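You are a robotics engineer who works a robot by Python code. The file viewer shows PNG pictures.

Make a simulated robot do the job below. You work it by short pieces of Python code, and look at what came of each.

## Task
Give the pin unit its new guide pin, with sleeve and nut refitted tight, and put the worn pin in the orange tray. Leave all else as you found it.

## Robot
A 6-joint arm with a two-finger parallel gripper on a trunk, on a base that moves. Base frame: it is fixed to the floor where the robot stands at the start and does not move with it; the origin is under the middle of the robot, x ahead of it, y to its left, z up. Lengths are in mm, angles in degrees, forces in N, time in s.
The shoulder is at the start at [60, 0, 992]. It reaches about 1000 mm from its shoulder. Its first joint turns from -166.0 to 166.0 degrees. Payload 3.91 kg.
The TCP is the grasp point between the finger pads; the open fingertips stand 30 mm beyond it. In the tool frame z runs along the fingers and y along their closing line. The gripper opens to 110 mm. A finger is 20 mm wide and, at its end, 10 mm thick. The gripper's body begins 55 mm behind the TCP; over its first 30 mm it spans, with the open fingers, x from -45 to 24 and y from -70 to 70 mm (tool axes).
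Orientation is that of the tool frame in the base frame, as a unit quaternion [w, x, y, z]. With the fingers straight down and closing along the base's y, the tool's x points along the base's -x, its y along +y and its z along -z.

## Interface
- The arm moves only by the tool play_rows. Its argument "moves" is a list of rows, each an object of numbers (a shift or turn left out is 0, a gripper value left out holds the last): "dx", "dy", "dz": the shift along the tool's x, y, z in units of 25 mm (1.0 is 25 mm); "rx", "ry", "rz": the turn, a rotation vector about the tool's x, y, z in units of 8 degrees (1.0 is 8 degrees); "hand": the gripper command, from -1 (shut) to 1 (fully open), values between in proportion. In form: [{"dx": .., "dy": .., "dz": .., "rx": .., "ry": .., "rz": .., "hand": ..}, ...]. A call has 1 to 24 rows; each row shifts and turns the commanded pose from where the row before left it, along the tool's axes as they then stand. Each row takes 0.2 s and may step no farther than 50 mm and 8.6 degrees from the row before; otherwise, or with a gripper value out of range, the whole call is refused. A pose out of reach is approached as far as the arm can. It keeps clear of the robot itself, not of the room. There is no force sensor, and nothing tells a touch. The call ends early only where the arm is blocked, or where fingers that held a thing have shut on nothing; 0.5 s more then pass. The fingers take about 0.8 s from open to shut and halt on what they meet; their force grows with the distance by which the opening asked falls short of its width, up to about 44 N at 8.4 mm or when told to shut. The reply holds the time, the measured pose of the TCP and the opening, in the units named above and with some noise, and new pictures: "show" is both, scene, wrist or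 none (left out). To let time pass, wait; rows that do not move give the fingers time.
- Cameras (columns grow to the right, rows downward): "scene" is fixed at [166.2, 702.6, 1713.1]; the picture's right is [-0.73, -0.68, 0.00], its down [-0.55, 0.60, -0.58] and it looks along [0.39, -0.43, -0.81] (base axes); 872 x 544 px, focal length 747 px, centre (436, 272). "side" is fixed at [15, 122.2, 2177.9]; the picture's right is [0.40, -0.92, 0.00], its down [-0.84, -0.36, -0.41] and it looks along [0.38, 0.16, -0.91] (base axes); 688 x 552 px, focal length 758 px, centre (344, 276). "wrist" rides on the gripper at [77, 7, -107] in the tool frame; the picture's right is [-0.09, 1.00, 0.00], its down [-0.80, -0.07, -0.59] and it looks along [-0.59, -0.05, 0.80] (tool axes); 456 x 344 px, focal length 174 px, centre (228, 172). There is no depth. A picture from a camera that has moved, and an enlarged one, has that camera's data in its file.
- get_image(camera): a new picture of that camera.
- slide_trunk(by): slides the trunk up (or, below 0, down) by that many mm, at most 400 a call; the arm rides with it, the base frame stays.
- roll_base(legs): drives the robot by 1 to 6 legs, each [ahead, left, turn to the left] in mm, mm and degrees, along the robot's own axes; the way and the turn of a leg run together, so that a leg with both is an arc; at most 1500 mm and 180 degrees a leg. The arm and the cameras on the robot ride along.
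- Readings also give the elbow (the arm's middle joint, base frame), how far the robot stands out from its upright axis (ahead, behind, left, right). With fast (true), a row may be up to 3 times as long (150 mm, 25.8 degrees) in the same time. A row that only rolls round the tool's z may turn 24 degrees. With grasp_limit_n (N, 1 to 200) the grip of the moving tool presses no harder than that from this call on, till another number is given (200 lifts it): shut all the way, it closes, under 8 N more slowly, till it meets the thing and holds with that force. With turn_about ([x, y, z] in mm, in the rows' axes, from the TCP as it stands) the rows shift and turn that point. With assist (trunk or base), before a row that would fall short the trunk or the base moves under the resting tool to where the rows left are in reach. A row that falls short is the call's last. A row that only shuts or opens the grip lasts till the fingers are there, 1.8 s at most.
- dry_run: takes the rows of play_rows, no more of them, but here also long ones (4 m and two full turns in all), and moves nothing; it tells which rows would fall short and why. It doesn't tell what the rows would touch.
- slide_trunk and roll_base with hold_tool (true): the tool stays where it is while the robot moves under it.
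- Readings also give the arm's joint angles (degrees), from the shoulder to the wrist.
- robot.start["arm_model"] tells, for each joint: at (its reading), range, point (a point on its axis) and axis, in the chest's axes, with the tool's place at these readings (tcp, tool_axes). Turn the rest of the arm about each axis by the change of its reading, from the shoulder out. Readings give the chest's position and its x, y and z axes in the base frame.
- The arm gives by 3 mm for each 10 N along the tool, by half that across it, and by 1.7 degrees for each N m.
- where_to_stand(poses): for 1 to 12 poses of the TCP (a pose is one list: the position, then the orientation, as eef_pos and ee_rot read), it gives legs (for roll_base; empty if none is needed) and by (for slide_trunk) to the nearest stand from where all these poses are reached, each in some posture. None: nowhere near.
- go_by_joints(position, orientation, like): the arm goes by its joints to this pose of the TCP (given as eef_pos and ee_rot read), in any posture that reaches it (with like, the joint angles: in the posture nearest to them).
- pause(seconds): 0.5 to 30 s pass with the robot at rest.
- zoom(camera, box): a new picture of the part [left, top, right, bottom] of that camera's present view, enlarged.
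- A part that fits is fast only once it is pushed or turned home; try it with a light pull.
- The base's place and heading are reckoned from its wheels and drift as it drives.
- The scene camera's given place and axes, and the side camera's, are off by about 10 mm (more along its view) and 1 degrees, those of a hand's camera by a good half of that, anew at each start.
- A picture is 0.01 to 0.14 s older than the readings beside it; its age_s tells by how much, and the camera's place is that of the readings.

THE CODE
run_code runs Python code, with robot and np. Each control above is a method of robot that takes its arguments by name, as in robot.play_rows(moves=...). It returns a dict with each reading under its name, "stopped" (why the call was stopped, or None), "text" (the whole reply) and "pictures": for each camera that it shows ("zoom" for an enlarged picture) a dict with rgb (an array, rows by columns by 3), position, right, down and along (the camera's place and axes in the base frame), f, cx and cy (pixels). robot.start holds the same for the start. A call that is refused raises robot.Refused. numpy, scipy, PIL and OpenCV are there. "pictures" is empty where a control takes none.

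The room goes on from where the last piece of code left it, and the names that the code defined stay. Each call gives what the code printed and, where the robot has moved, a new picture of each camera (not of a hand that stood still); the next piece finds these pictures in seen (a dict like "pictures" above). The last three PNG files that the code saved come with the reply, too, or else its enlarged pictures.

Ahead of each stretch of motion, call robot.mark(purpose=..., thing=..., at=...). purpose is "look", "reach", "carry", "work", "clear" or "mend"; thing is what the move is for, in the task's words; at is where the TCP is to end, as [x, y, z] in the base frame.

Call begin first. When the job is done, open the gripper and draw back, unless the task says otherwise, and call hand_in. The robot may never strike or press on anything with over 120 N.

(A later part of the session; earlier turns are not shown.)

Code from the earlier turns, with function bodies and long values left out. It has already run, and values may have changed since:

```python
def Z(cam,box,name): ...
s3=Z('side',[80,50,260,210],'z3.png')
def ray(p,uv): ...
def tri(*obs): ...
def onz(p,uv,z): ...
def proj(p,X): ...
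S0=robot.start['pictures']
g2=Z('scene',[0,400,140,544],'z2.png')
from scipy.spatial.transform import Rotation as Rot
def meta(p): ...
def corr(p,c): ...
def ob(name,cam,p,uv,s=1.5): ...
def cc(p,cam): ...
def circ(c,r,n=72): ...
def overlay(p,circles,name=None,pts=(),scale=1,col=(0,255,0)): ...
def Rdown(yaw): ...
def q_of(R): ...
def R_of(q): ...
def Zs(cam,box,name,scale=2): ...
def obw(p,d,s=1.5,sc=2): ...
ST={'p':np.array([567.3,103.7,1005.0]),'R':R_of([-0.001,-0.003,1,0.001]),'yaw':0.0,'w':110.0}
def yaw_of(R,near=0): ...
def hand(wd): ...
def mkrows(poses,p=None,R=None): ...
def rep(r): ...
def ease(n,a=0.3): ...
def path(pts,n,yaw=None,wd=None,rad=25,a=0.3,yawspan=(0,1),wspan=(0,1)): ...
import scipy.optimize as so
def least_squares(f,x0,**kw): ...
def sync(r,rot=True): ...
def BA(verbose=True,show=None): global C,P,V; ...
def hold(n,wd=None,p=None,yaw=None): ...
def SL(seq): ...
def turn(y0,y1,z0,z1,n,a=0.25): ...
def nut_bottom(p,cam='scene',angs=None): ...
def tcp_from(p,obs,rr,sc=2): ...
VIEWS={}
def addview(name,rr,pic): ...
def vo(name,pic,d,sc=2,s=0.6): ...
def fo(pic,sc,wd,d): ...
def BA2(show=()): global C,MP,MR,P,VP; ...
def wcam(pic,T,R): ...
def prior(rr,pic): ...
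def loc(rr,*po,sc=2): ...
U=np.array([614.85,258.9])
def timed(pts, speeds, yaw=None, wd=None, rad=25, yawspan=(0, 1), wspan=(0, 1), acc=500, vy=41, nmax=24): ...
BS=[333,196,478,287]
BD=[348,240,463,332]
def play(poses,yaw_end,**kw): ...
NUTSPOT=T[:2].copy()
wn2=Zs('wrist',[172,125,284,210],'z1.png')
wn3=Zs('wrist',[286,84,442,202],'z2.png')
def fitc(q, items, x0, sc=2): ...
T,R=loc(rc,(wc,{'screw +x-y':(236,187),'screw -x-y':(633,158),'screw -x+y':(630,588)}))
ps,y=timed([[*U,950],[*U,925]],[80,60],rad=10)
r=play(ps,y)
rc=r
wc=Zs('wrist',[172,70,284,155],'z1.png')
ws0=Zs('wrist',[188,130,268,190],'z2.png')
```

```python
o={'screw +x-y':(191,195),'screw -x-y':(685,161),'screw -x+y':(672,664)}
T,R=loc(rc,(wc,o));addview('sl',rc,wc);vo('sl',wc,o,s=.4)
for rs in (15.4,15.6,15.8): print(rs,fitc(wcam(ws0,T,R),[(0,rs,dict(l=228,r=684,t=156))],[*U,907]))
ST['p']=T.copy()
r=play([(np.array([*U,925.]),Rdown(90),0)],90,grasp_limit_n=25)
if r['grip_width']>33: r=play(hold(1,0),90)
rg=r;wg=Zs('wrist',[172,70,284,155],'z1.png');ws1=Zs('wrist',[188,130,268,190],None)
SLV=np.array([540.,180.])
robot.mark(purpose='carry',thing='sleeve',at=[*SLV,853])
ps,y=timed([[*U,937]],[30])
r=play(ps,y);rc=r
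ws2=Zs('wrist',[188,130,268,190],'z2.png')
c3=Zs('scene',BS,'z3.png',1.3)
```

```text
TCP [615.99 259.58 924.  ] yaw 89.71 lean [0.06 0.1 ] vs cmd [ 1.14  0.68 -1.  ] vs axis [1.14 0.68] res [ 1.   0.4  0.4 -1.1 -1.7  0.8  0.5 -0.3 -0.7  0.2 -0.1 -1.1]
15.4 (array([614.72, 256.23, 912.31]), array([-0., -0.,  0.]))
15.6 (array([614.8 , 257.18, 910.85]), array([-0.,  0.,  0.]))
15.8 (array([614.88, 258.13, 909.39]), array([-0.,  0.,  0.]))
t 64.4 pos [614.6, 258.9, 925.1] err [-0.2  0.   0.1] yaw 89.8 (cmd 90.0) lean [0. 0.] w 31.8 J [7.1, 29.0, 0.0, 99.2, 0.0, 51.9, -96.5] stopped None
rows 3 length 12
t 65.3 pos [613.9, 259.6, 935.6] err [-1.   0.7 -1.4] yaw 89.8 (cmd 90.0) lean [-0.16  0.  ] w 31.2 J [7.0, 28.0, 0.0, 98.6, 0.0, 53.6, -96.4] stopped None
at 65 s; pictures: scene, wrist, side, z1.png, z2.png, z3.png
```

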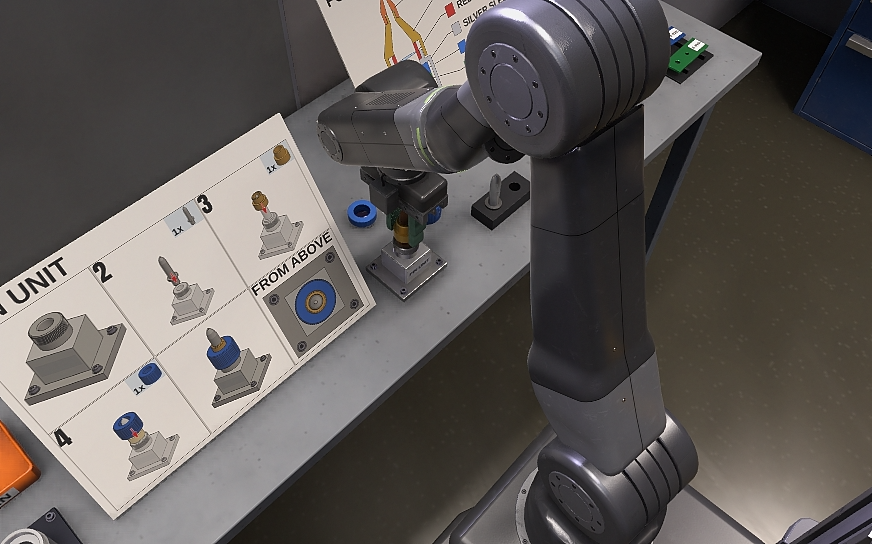

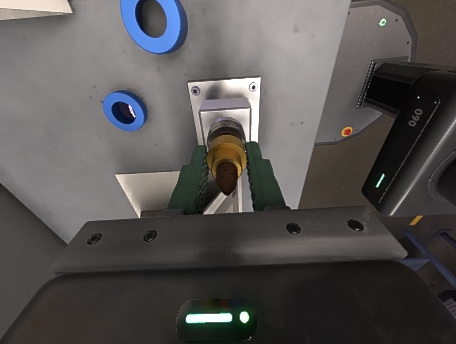

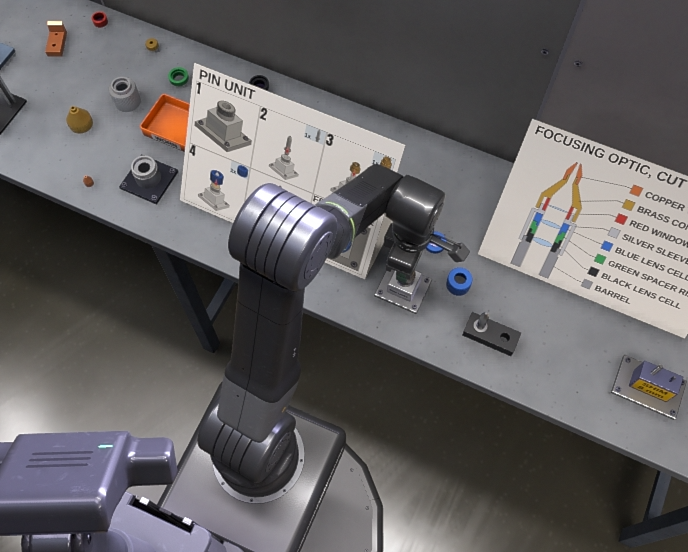

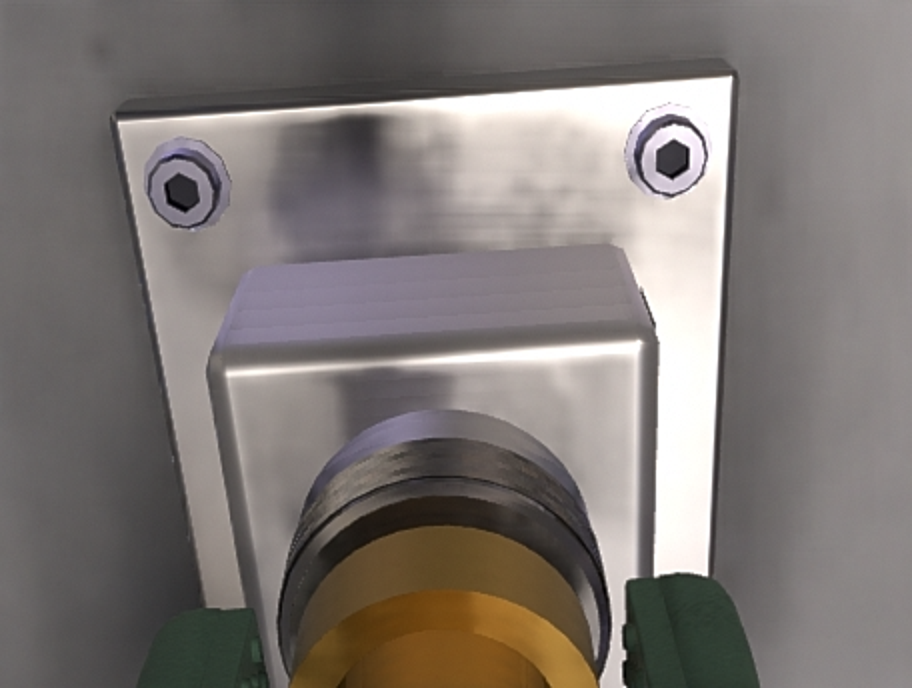

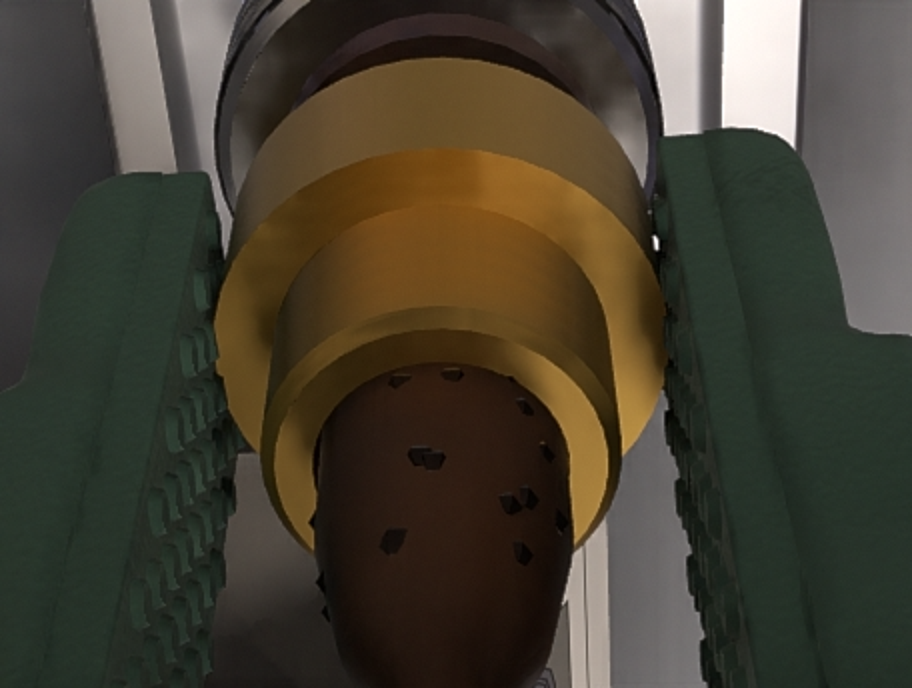

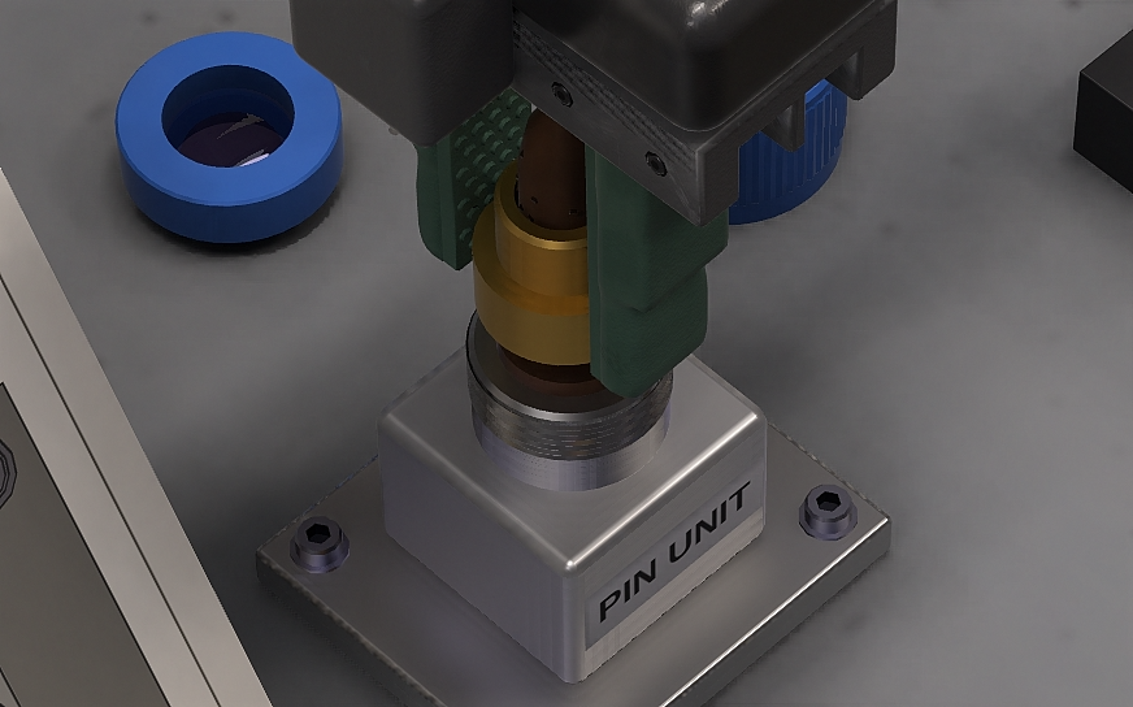

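```python
o={'screw +x-y':(181,193),'screw -x-y':(673,159)}
loc(rg,(wg,o))
print(fitc(wcam(ws2,[0,0,0],Rdown(0)),[(0,16,dict(l=214,r=666,t=148))],[0,0,-17]))
ps,y=timed([[*U,970],[*U,1012],[*SLV,1005],[*SLV,862],[*SLV,852]],[70,120,200,200,25],rad=[5,20,45,5])
r=play(ps,y);rc=r
ws3=Zs('wrist',[188,130,268,190],'z1.png')
wc=Zs('wrist',[0,0,456,344],'z2.png')
print(prior(r,wc)[0])
```

```text
TCP [614.63 259.7  925.04] yaw 89.85 lean [-0.05  0.09] vs cmd [ -0.22   0.8  -11.96] vs axis [-0.22  0.8 ] res [ 0.6 -0.  -0.5 -0.  -0.3  0.7 -1.3  0.2  0.1  0. ]
(array([ -0.47,  -0.09, -17.5 ]), array([0., 0., 0.]))
rows 14 length 313
t 68.6 pos [538.7, 179.9, 852.9] err [-1.3 -0.1  0.9] yaw 89.8 (cmd 90.0) lean [-0.24  0.08] w 31.2 J [20.8, 34.3, 0.0, 108.9, 0.0, 37.0, -110.2] stopped None
[537.64998188 180.90294874 852.61777684]
at 69 s; pictures: scene, wrist, side, z1.png, z2.png
```

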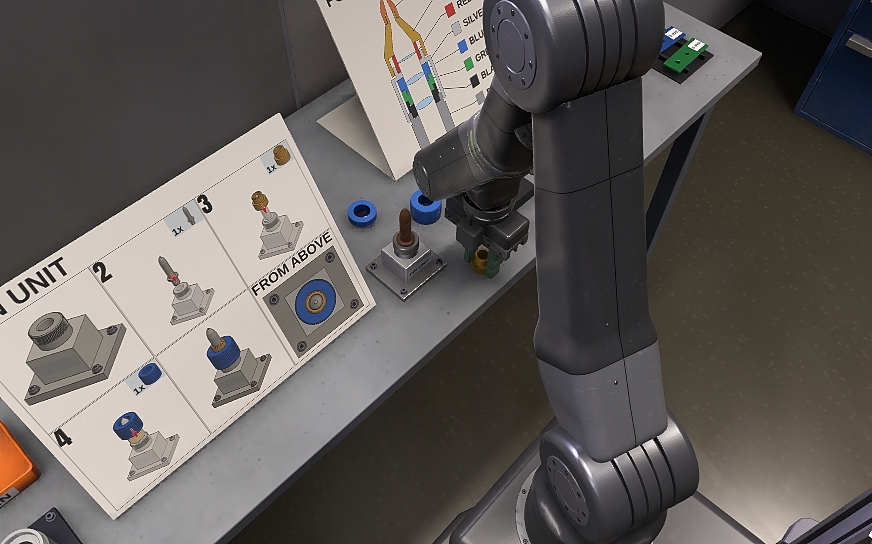

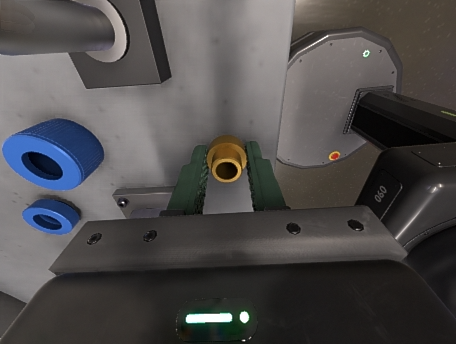

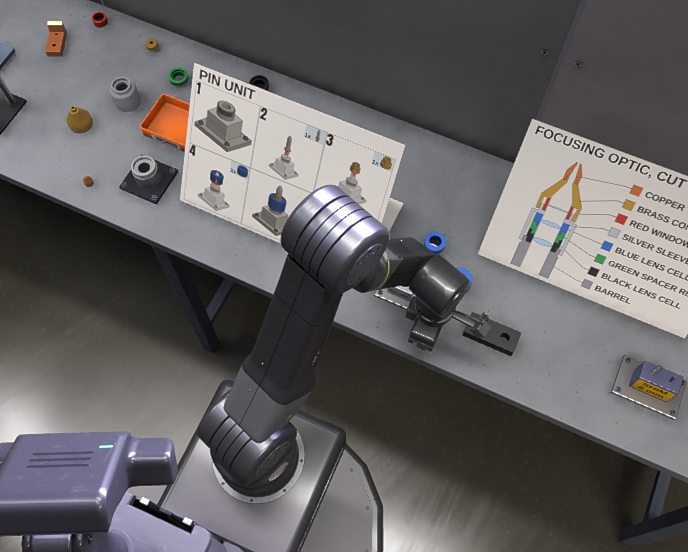

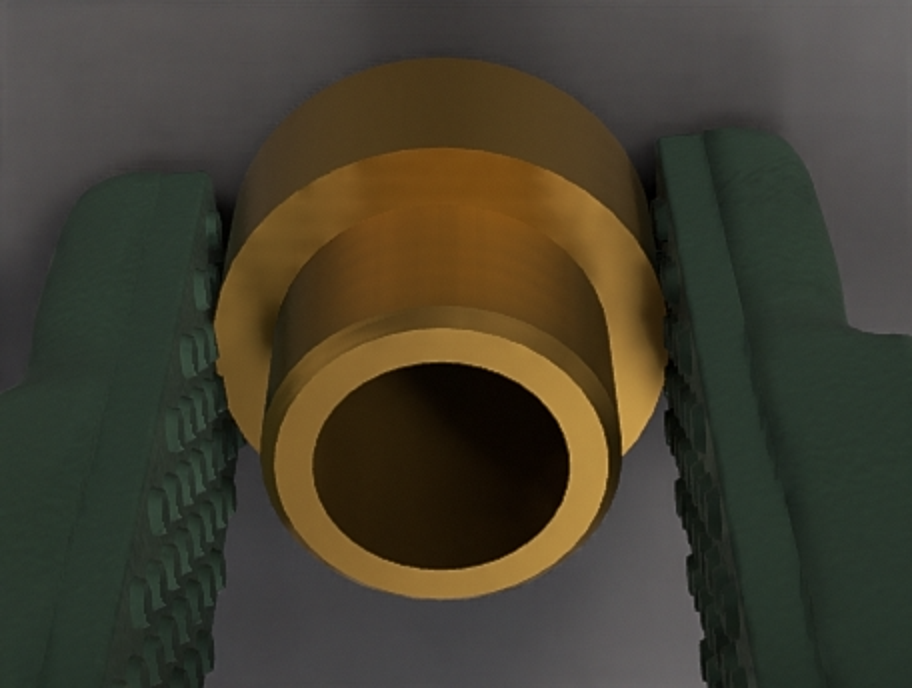

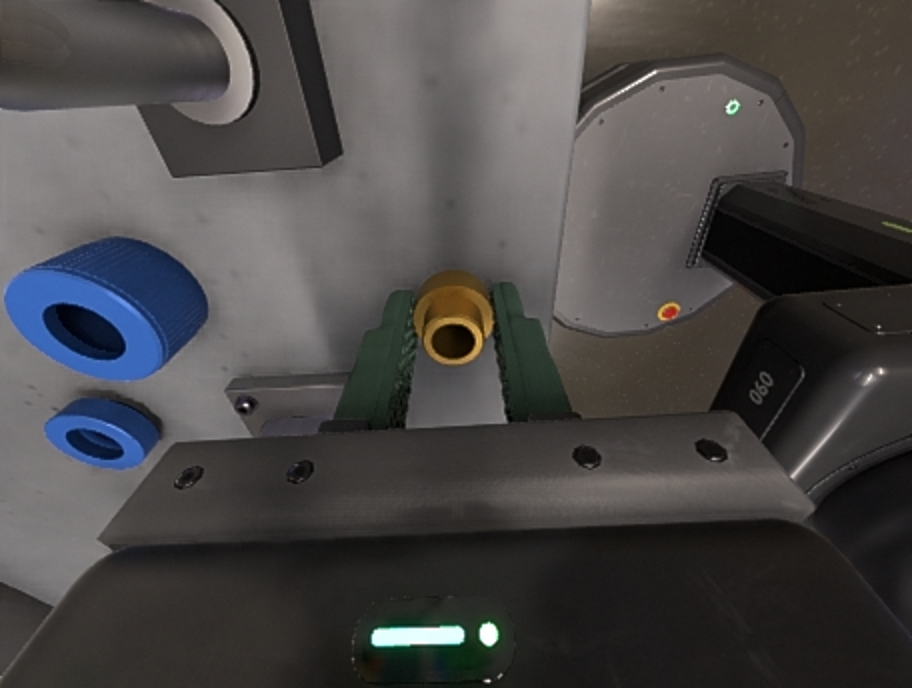

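```python
T,R=loc(rc,(wc,{'h +x+y':(173,177.5),'h -x+y':(323,167.5),'h -x+y bottom':(342.5,153),'screw +x-y':(241,407)}))
ref_pin_sc=Zs('scene',BS,None)
overlay(cc(ref_pin_sc,'scene'),[([*U,894.5],12.8),([*U,890.5],12.8)],'z3.png',pts=[P['worn tip']],scale=1.5)
ST['p']=T.copy()
robot.mark(purpose='clear',thing='sleeve',at=[*SLV,900])
if T[2]>853: r=play([(np.array([*T[:2],852.]),Rdown(90),None)]+hold(1,48,[*T[:2],852.]),90)
else: r=play(hold(1,48),90)
rc=r
ws4=Zs('wrist',[188,130,268,190],'z1.png')
wc=Zs('wrist',[70,40,190,130],'z2.png')
```

```text
TCP [537.61 180.13 853.14] yaw 90.02 lean [-0.23  0.13] vs cmd [-2.39  0.13  1.14] vs axis [-77.24 -78.77] res [-0.2 -0.4 -1.7 -1.8  0.3  1.4  2.8  1.5 -0.1 -1.   0.7  0.1  0.2  1.7]
t 69.5 pos [538.5, 180.7, 850.1] err [ 0.9  0.6 -1.9] yaw 89.8 (cmd 90.0) lean [-0.08 -0.08] w 48.1 J [20.7, 34.5, 0.0, 109.0, -0.2, 36.5, -109.9] stopped None
at 70 s; pictures: scene, wrist, side, z3.png, z1.png, z2.png
```

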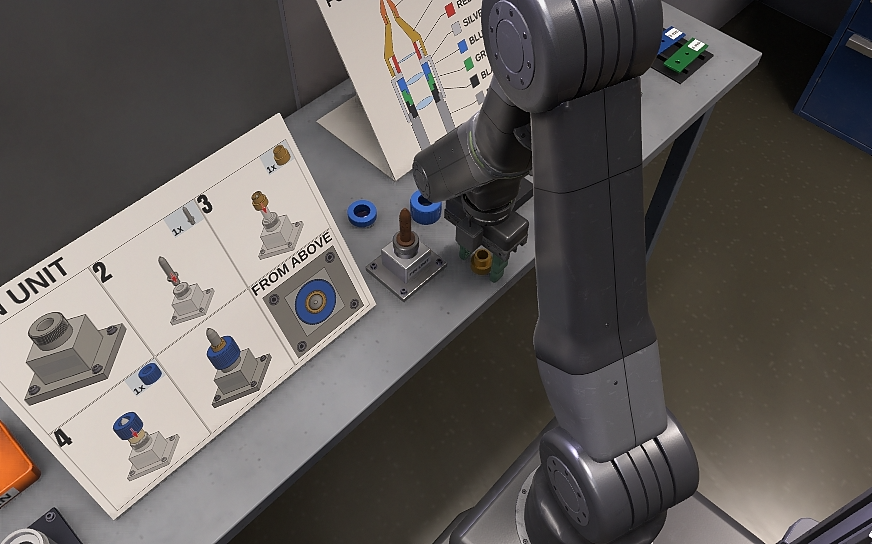

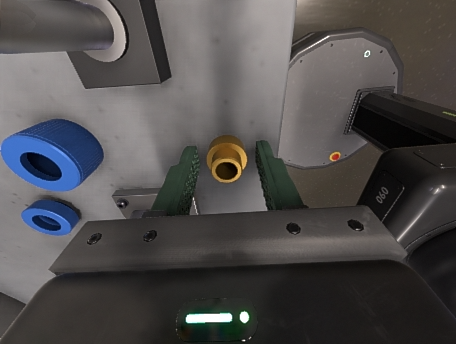

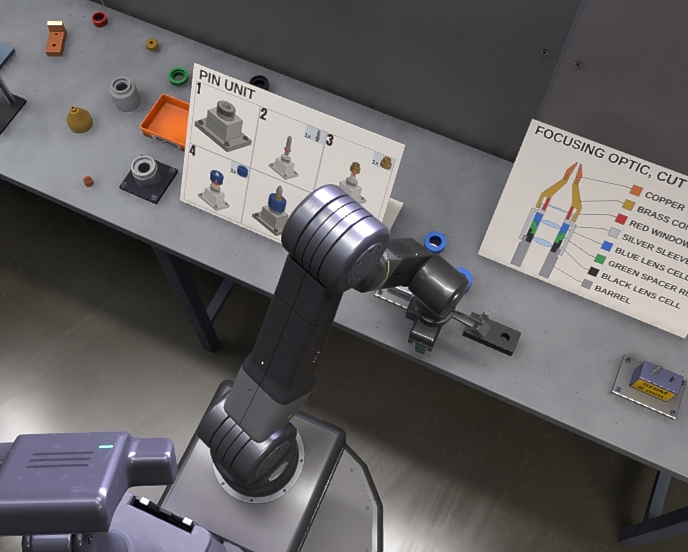

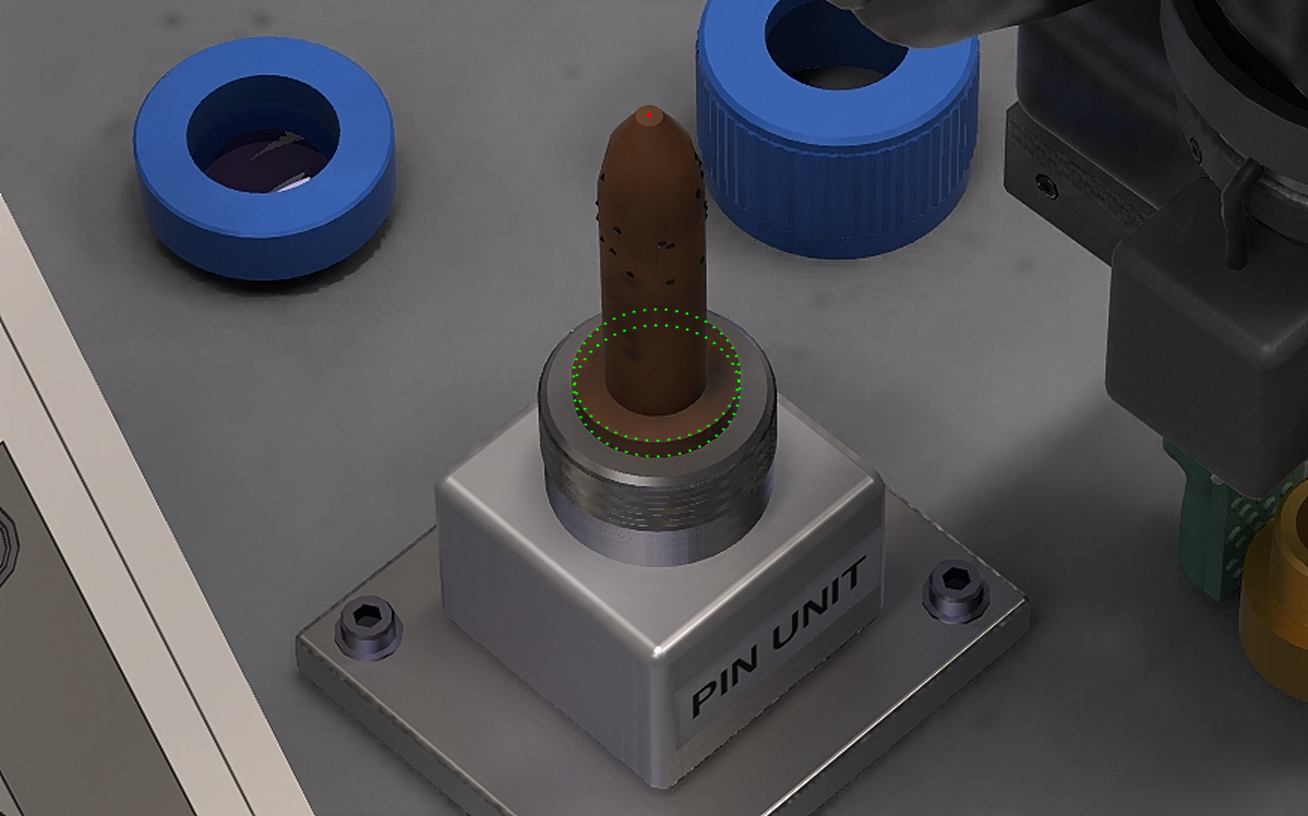

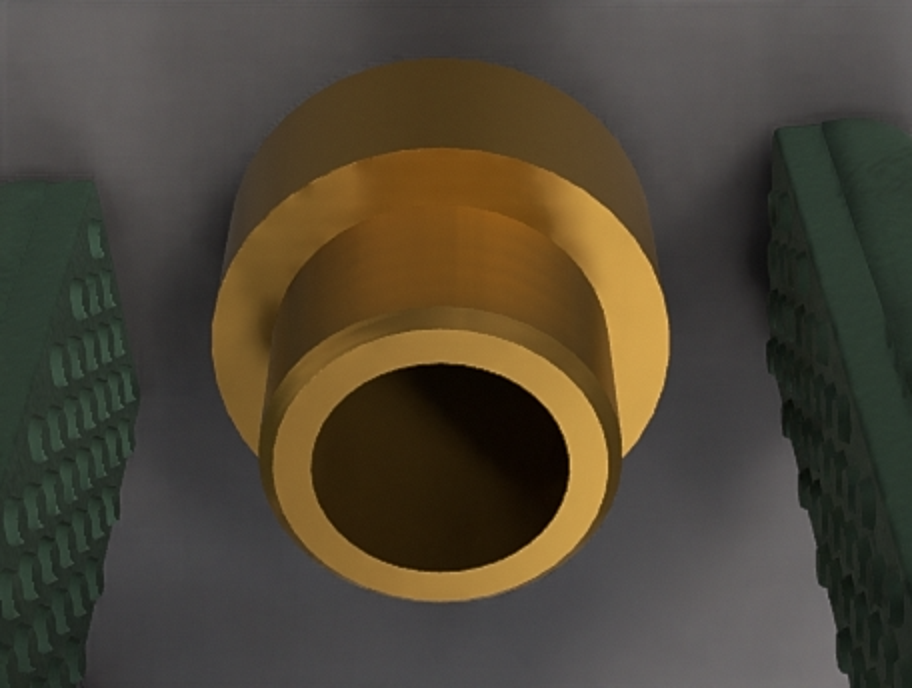

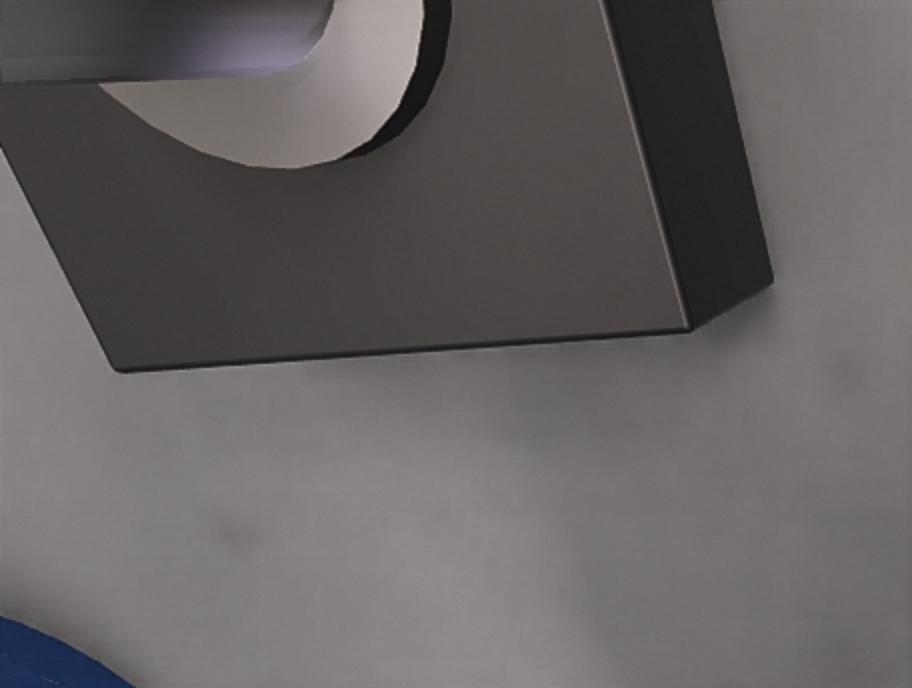

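```python
T,R=loc(rc,(wc,{'h +x+y':(116,371),'h -x+y':(690,331),'h -x+y bottom':(774,282)}))
x,_=fitc(wcam(ws4,T,R),[(0,16,dict(l=212,r=669,t=148))],T+[0,0,-17]);print(x);SLV=T[:2].copy();SLV_T=T.copy()
ST['p']=T.copy()
robot.mark(purpose='reach',thing='worn pin',at=[*U,935])
ps,y=timed([[*T[:2],1008],[*U,1008],[*U,935]],[160,200,100],yaw=-15,wd=40,rad=[35,15],yawspan=(0.2,0.8),wspan=(0.3,1),vy=80)
try:
    r=play(ps,y)
except robot.Refused as e:
    print(e)
    ps,y=timed([[*T[:2],1008],[*U,1008],[*U,935]],[160,200,100],yaw=-15,wd=40,rad=[35,15],yawspan=(0.17,0.86),wspan=(0.3,1))
    r=play(ps,y)
rc=r
wc=Zs('wrist',[172,70,284,155],'z1.png')
```

```text
TCP [538.45 180.46 850.74] yaw 89.98 lean [0.01 0.07] vs cmd [ 0.84  0.32 -1.26] vs axis [-76.4  -78.44] res [-0.2  1.2  1.  -2.4 -0.9  1.4 -0.8 -0.8  0.1  0.7 -1.1  1.3]
[538.44 179.3  834.62]
rows 14 length 321
row 4 steps farther than a row can; nothing moved
rows 19 length 321
t 73.7 pos [617.4, 257.8, 932.0] err [ 2.5 -1.1 -3. ] yaw -15.3 (cmd -15.0) lean [-0.24 -0.08] w 40.4 J [7.3, 28.5, 0.0, 98.3, 0.0, 53.5, 8.4] stopped None
at 74 s; pictures: scene, wrist, side, z1.png
```

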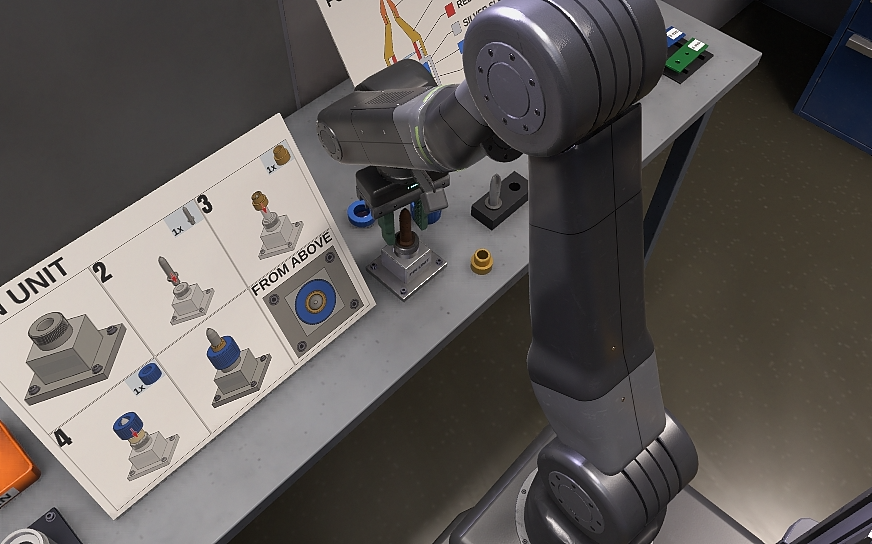

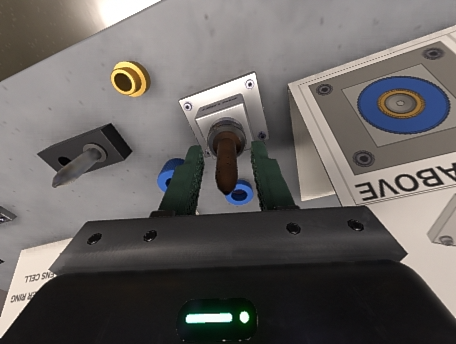

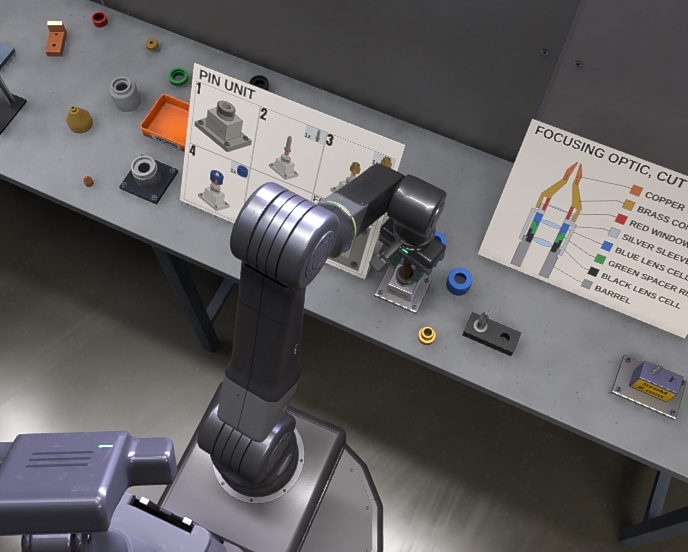

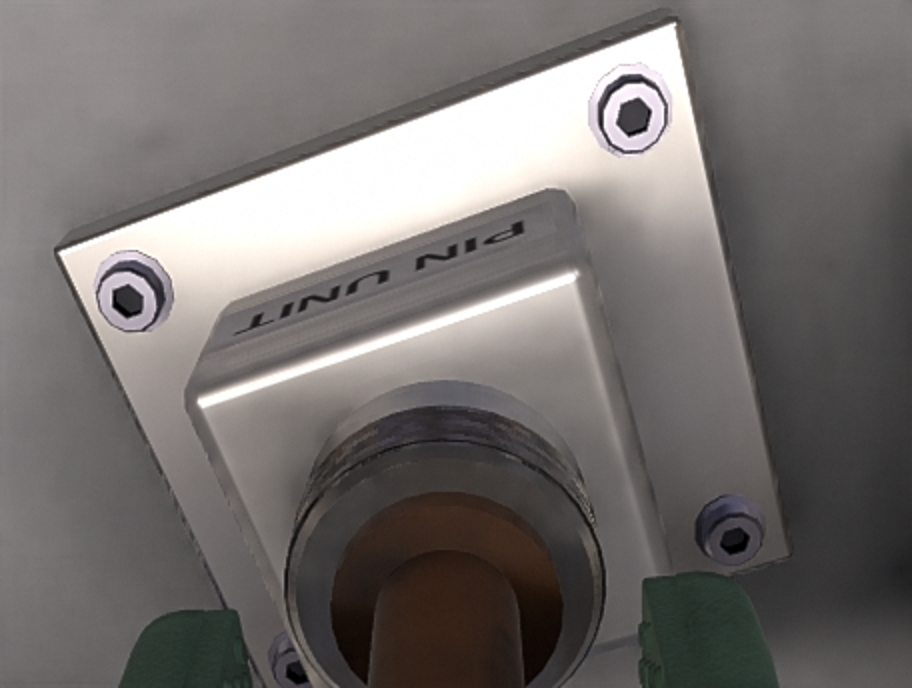

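```python
o={'screw -x-y':(127,301),'screw -x+y':(633,117),'screw +x+y':(734,541)}
T,R=loc(rc,(wc,o));addview('wp',rc,wc);vo('wp',wc,o,s=.4)
ST['p']=T.copy()
r=play([(np.array([*U,935.]),Rdown(-15),0)],-15,grasp_limit_n=30)
if r['grip_width']>18: r=play(hold(1,0),-15)
rg=r;wg=Zs('wrist',[172,70,284,155],'z1.png');wp1=Zs('wrist',[172,115,284,200],'z2.png')
TRAY=np.array([772.,848.])
robot.mark(purpose='carry',thing='worn pin',at=[*TRAY,887])
ps,y=timed([[*U,975]],[45])
r=play(ps,y);rc=r
wp2=Zs('wrist',[172,115,284,200],None)
c3=Zs('scene',BS,'z3.png',1.3)
```

```text
TCP [616.69 258.8  933.43] yaw -15.20 lean [-0.32 -0.07] vs cmd [ 1.84 -0.1  -1.57] vs axis [ 1.84 -0.1 ] res [-0.9  0.5  0.4  0.5  0.7 -1.2 -0.3  0.5  0.8 -0.2  0.5  0.9]
t 74.9 pos [614.4, 257.3, 935.5] err [-0.5 -1.6  0.5] yaw -15.3 (cmd -15.0) lean [ 0.23 -0.03] w 15.4 J [7.3, 27.8, 0.0, 99.0, 0.1, 52.9, 8.3] stopped None
rows 5 length 40
t 76.4 pos [613.8, 258.0, 975.8] err [-1.1 -0.9  0.8] yaw -15.4 (cmd -15.0) lean [0.24 0.08] w 15.3 J [7.2, 23.9, 0.0, 96.1, -0.1, 59.8, 8.5] stopped None
at 76 s; pictures: scene, wrist, side, z1.png, z2.png, z3.png
```

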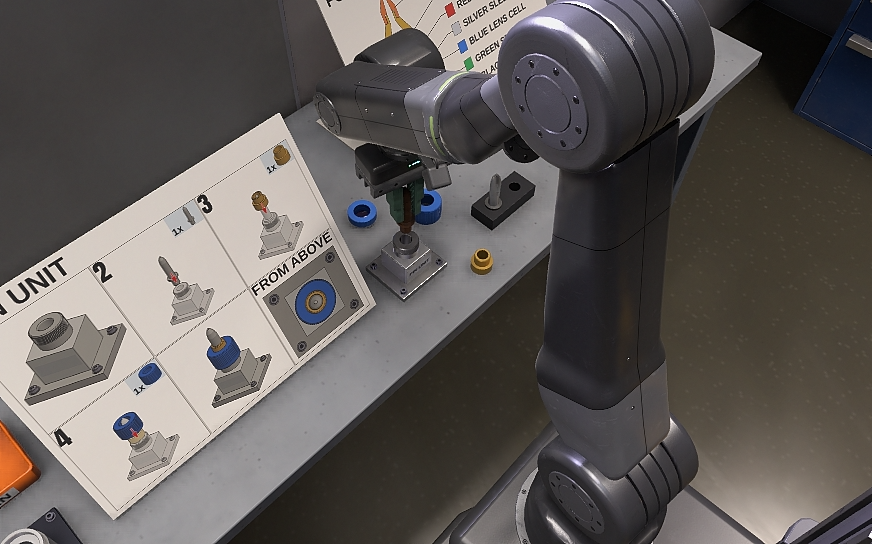

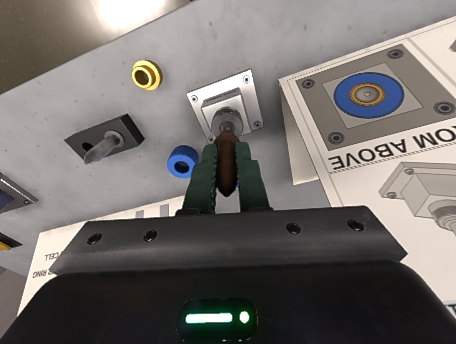

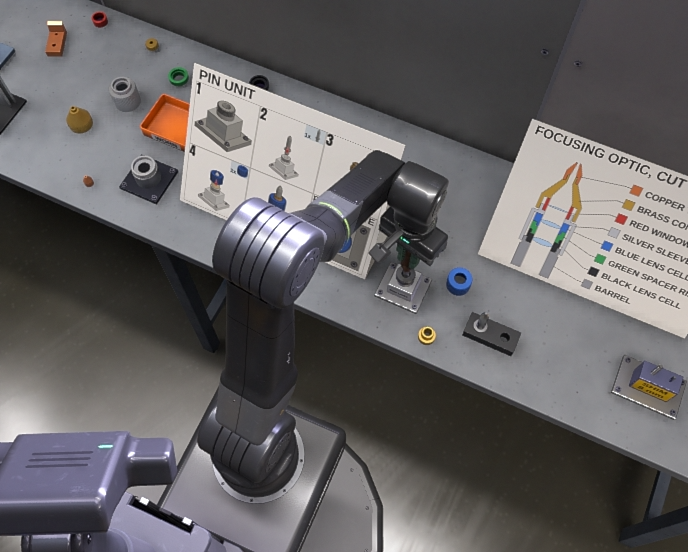

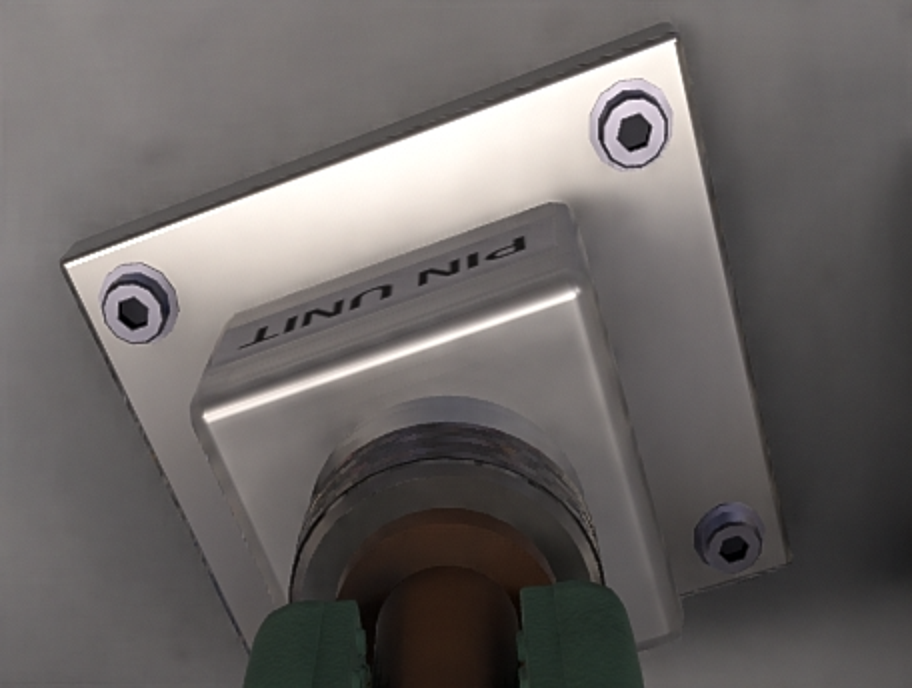

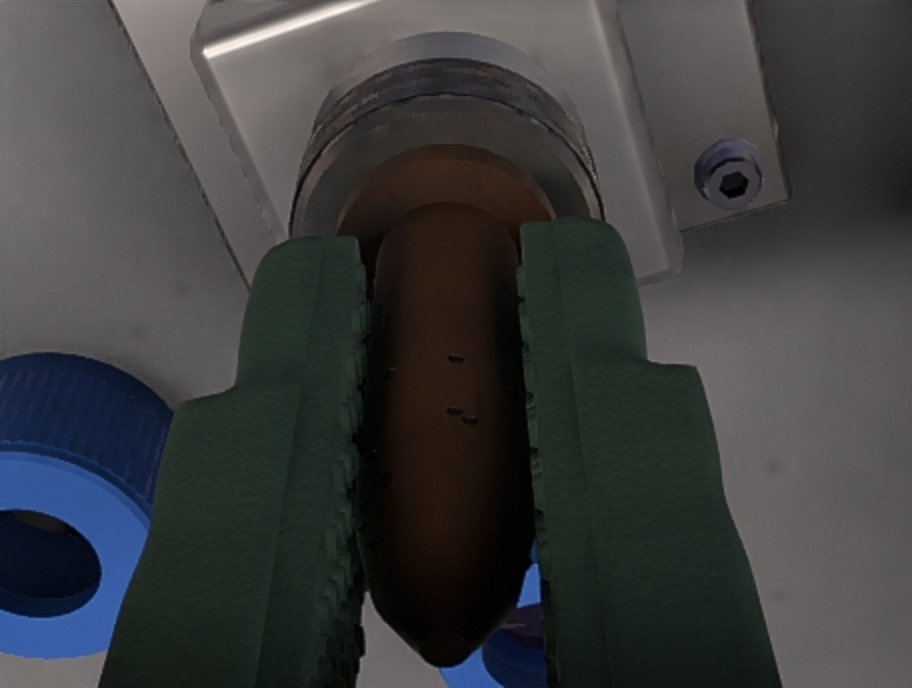

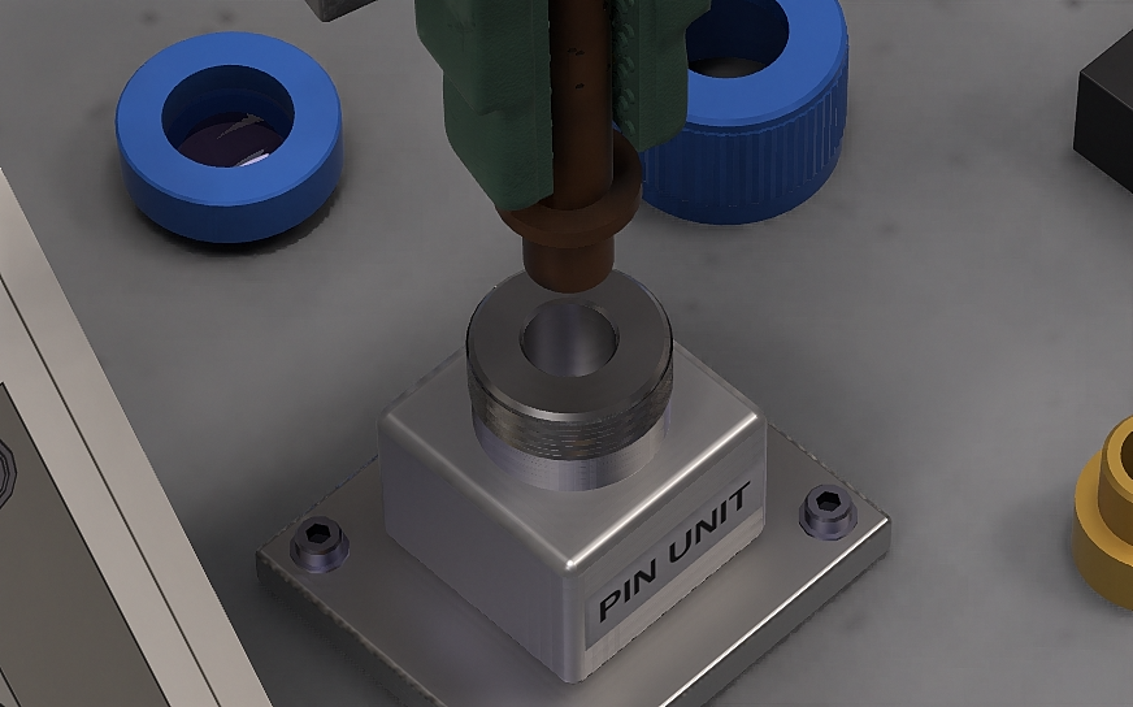

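```python
o={'screw -x-y':(132,313),'screw -x+y':(634,132),'screw +x+y':(733,548)}
Tg,Rg=loc(rg,(wg,o));addview('wpg',rg,wg);vo('wpg',wg,o,s=.4);VIEWS['wpg']['held']=True
q=cc(c3,'scene')
def zfit(q,rad,key,val,sc,c=None):
    c=U if c is None else c
    def f(z):
        uv=np.array([proj(q,X) for X in circ([*c,z],rad,181)])*sc
        return {'t':uv[:,1].min(),'b':uv[:,1].max()}[key]-val
    return so.brentq(f,780,1050)
print('collar bottom',zfit(q,12.8,'b',247,1.3),'spigot bottom',zfit(q,7.8,'b',293,1.3))
print('bore',[fitc(q,[(0,rb_,dict(l=523,r=617,t=303,b=377))],[*U,890],1.3) for rb_ in (8.2,8.3)])
a=cc(s3,'side');b=cc(g2,'scene')
for z in (846,850): print(z,'tray rim',onz(a,(242,262),z),onz(a,(322,154),z),onz(b,(122,255),z))
print('card tl',onz(cc(S0['side'],'side'),(194,64),P['card tr'][2]),P['card tr'],P['card bl'])
ps,y=timed([[600,300,1000],[600,846,1000],[772,846,1000],[772,846,950]],[150,230,200,120],yaw=-70,rad=[25,70,30],yawspan=(0.1,0.7))
r=play(ps,y);rc=r
wc=Zs('wrist',[128,40,328,190],'z1.png')
c4=Zs('side',[100,50,260,180],'z2.png',1.5)
```

```text
TCP [613.8  259.09 934.67] yaw -15.15 lean [ 0.26 -0.04] vs cmd [ -1.05   0.19 -40.33] vs axis [-1.05  0.19] res [-0.4  0.2  0.1  0.5  0.4 -0.9 -0.3  0.5 -0.2 -0.1  0.3  0.6]
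collar bottom 932.7557683837906 spigot bottom 913.5892718199378
bore [(array([605.73, 267.77, 906.58]), array([ 0.1, -0.1, -0.2,  0.2])), (array([611.12, 262.45, 896.74]), array([ 0.1, -0.1, -0.2,  0.2]))]
846 tray rim [728.  914.7 846. ] [820.9 910.8 846. ] [722.7 785.3 846. ]
850 tray rim [725.9 912.3 850. ] [818.5 908.5 850. ] [720.2 785.  850. ]
card tl [ 759.9  753.  1085.9] [ 752.63209535  332.00920363 1085.85325837] [609.52741088 755.60882049 826.72312522]
rows 21 length 780
t 81.1 pos [775.5, 846.3, 952.3] err [3.5 0.3 2.3] yaw -70.0 (cmd -70.0) lean [-0.16 -0.03] w 15.3 J [-44.5, 66.2, 0.0, 24.3, 0.1, 89.5, 114.9] stopped None
at 81 s; pictures: scene, wrist, side, z1.png, z2.png
```

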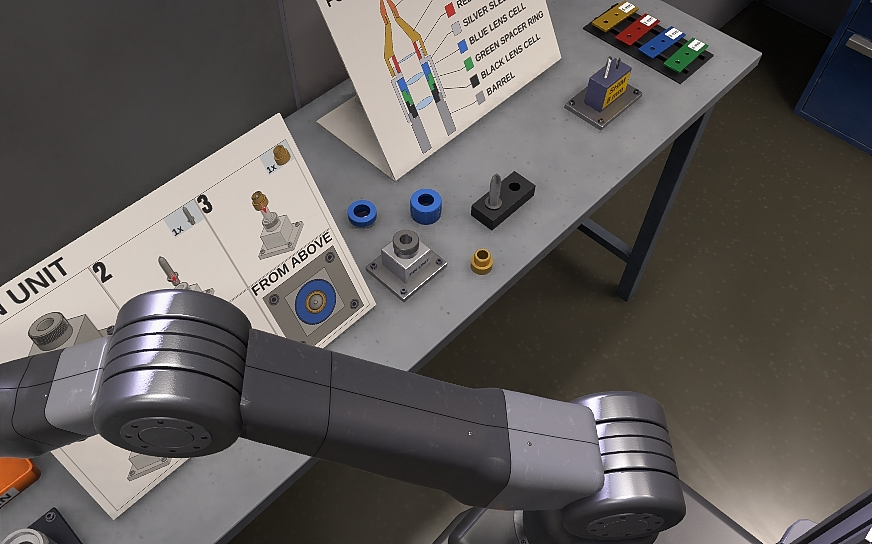

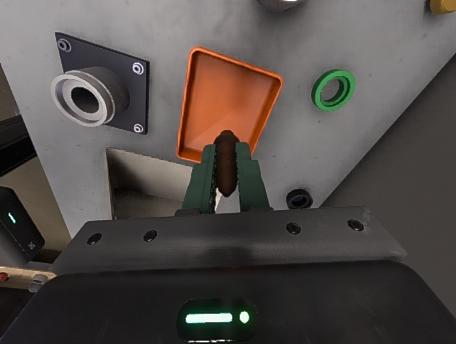

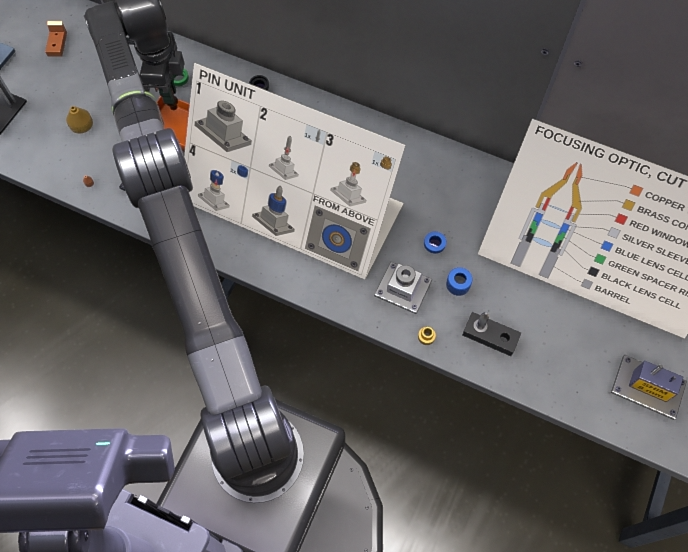

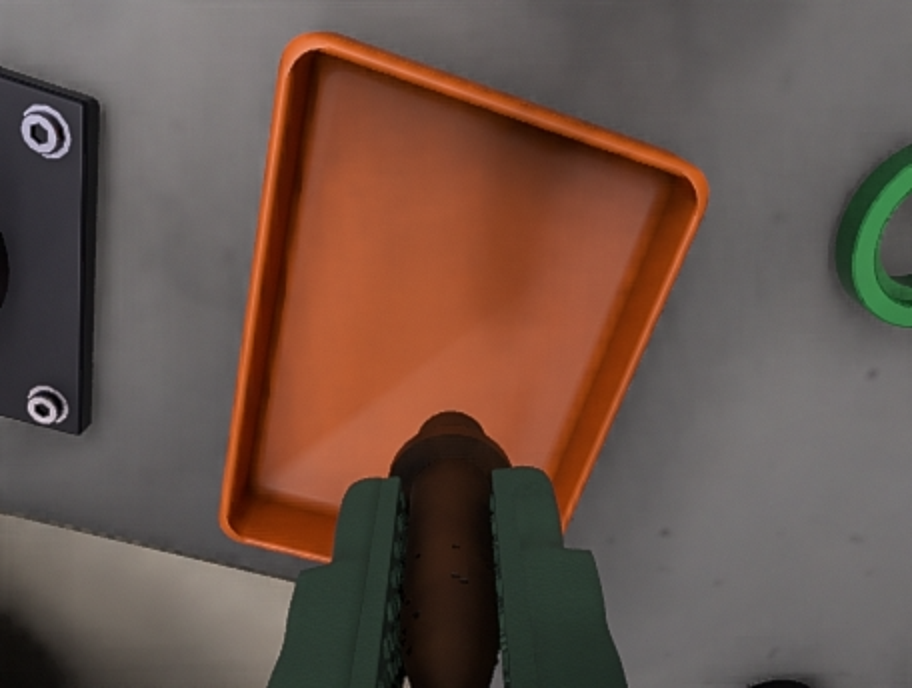

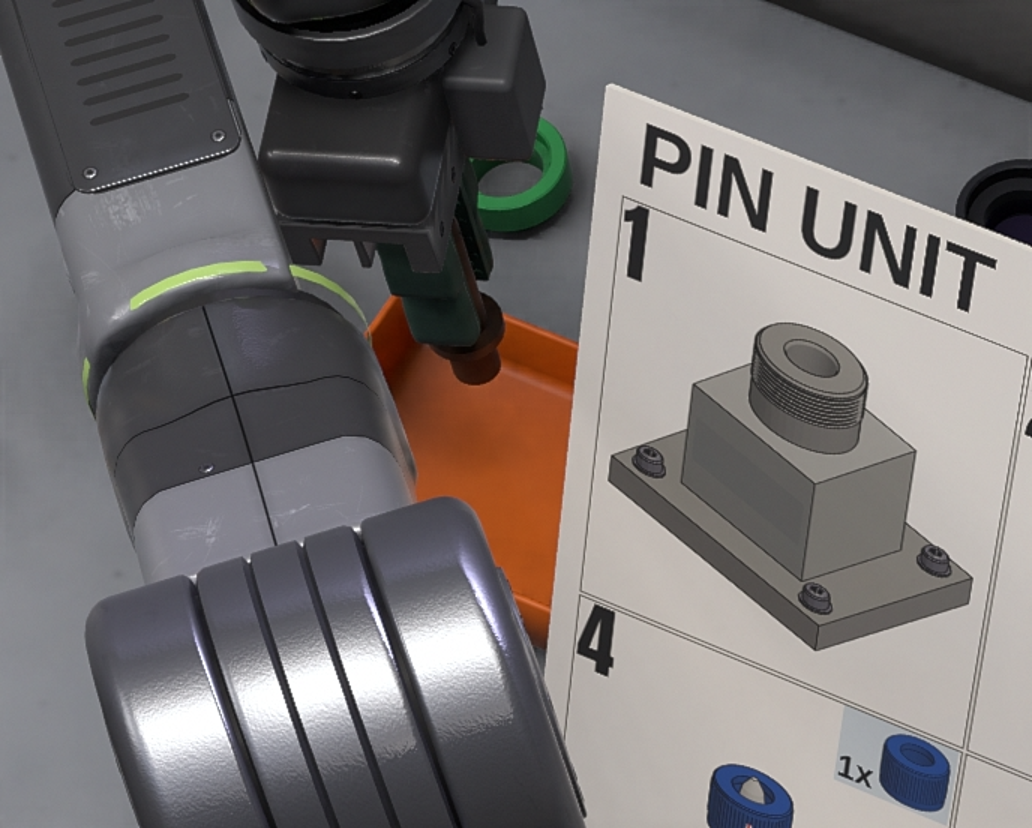

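```python
bore_sc=Zs('scene',BS,None);bore_sd=Zs('side',BD,None)
overlay(cc(bore_sd,'side'),[([*U,890.5],8.4)],'z3.png',scale=1.5)
T,R=loc(rc,(wc,{'optic screw':(41,410)}))
q=wcam(wc,T,R)
print('rim',onz(q,(290,38),847),onz(q,(706,178),847),onz(q,(226,535),847))
print('floor corner',tri((q,(668,178)),(cc(s3,'side'),(326,186))) ,tri((q,np.array((668,178))/2),(cc(s3,'side'),(326,186))))
print('rim',[onz(q,np.array(u)/2,847) for u in((290,38),(706,178),(226,535))])
ST['p']=T.copy()
ps,y=timed([[773,848,897],[773,848,885]],[100,20],rad=4)
r=play(ps,y);rc=r
wc=Zs('wrist',[58,30,358,256],'z1.png')
wp3=Zs('wrist',[172,115,284,200],'z2.png')
print(prior(r,wc)[0])
```

```text
TCP [774.87 848.6  951.97] yaw -70.08 lean [-0.17  0.03] vs cmd [2.87 2.6  1.97] vs axis [160.02 589.7 ] res [ 0.  -0.6 -0.4  1.9 -0.9  0.6 -0.1 -0.5]
rim [784.2 920.2 847. ] [1016.5  919.9  847. ] [880.4 455.8 847. ]
floor corner (array([793.8, 888.4, 953. ]), [60.5, 60.5]) (array([813.9, 906.5, 826.7]), [2.4, 2.4])
rim [array([722.7, 910.3, 847. ]), array([819.3, 909.3, 847. ]), array([721.4, 782.7, 847. ])]
rows 7 length 67
t 82.7 pos [772.8, 844.9, 888.9] err [-0.2 -3.1  3.9] yaw -70.0 (cmd -70.0) lean [-0.16 -0.03] w 15.3 J [-44.5, 68.6, 0.0, 29.7, 0.1, 81.6, 114.9] stopped None
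[772.40671801 845.51256412 889.12108034]
at 83 s; pictures: scene, wrist, side, z3.png, z1.png, z2.png
```

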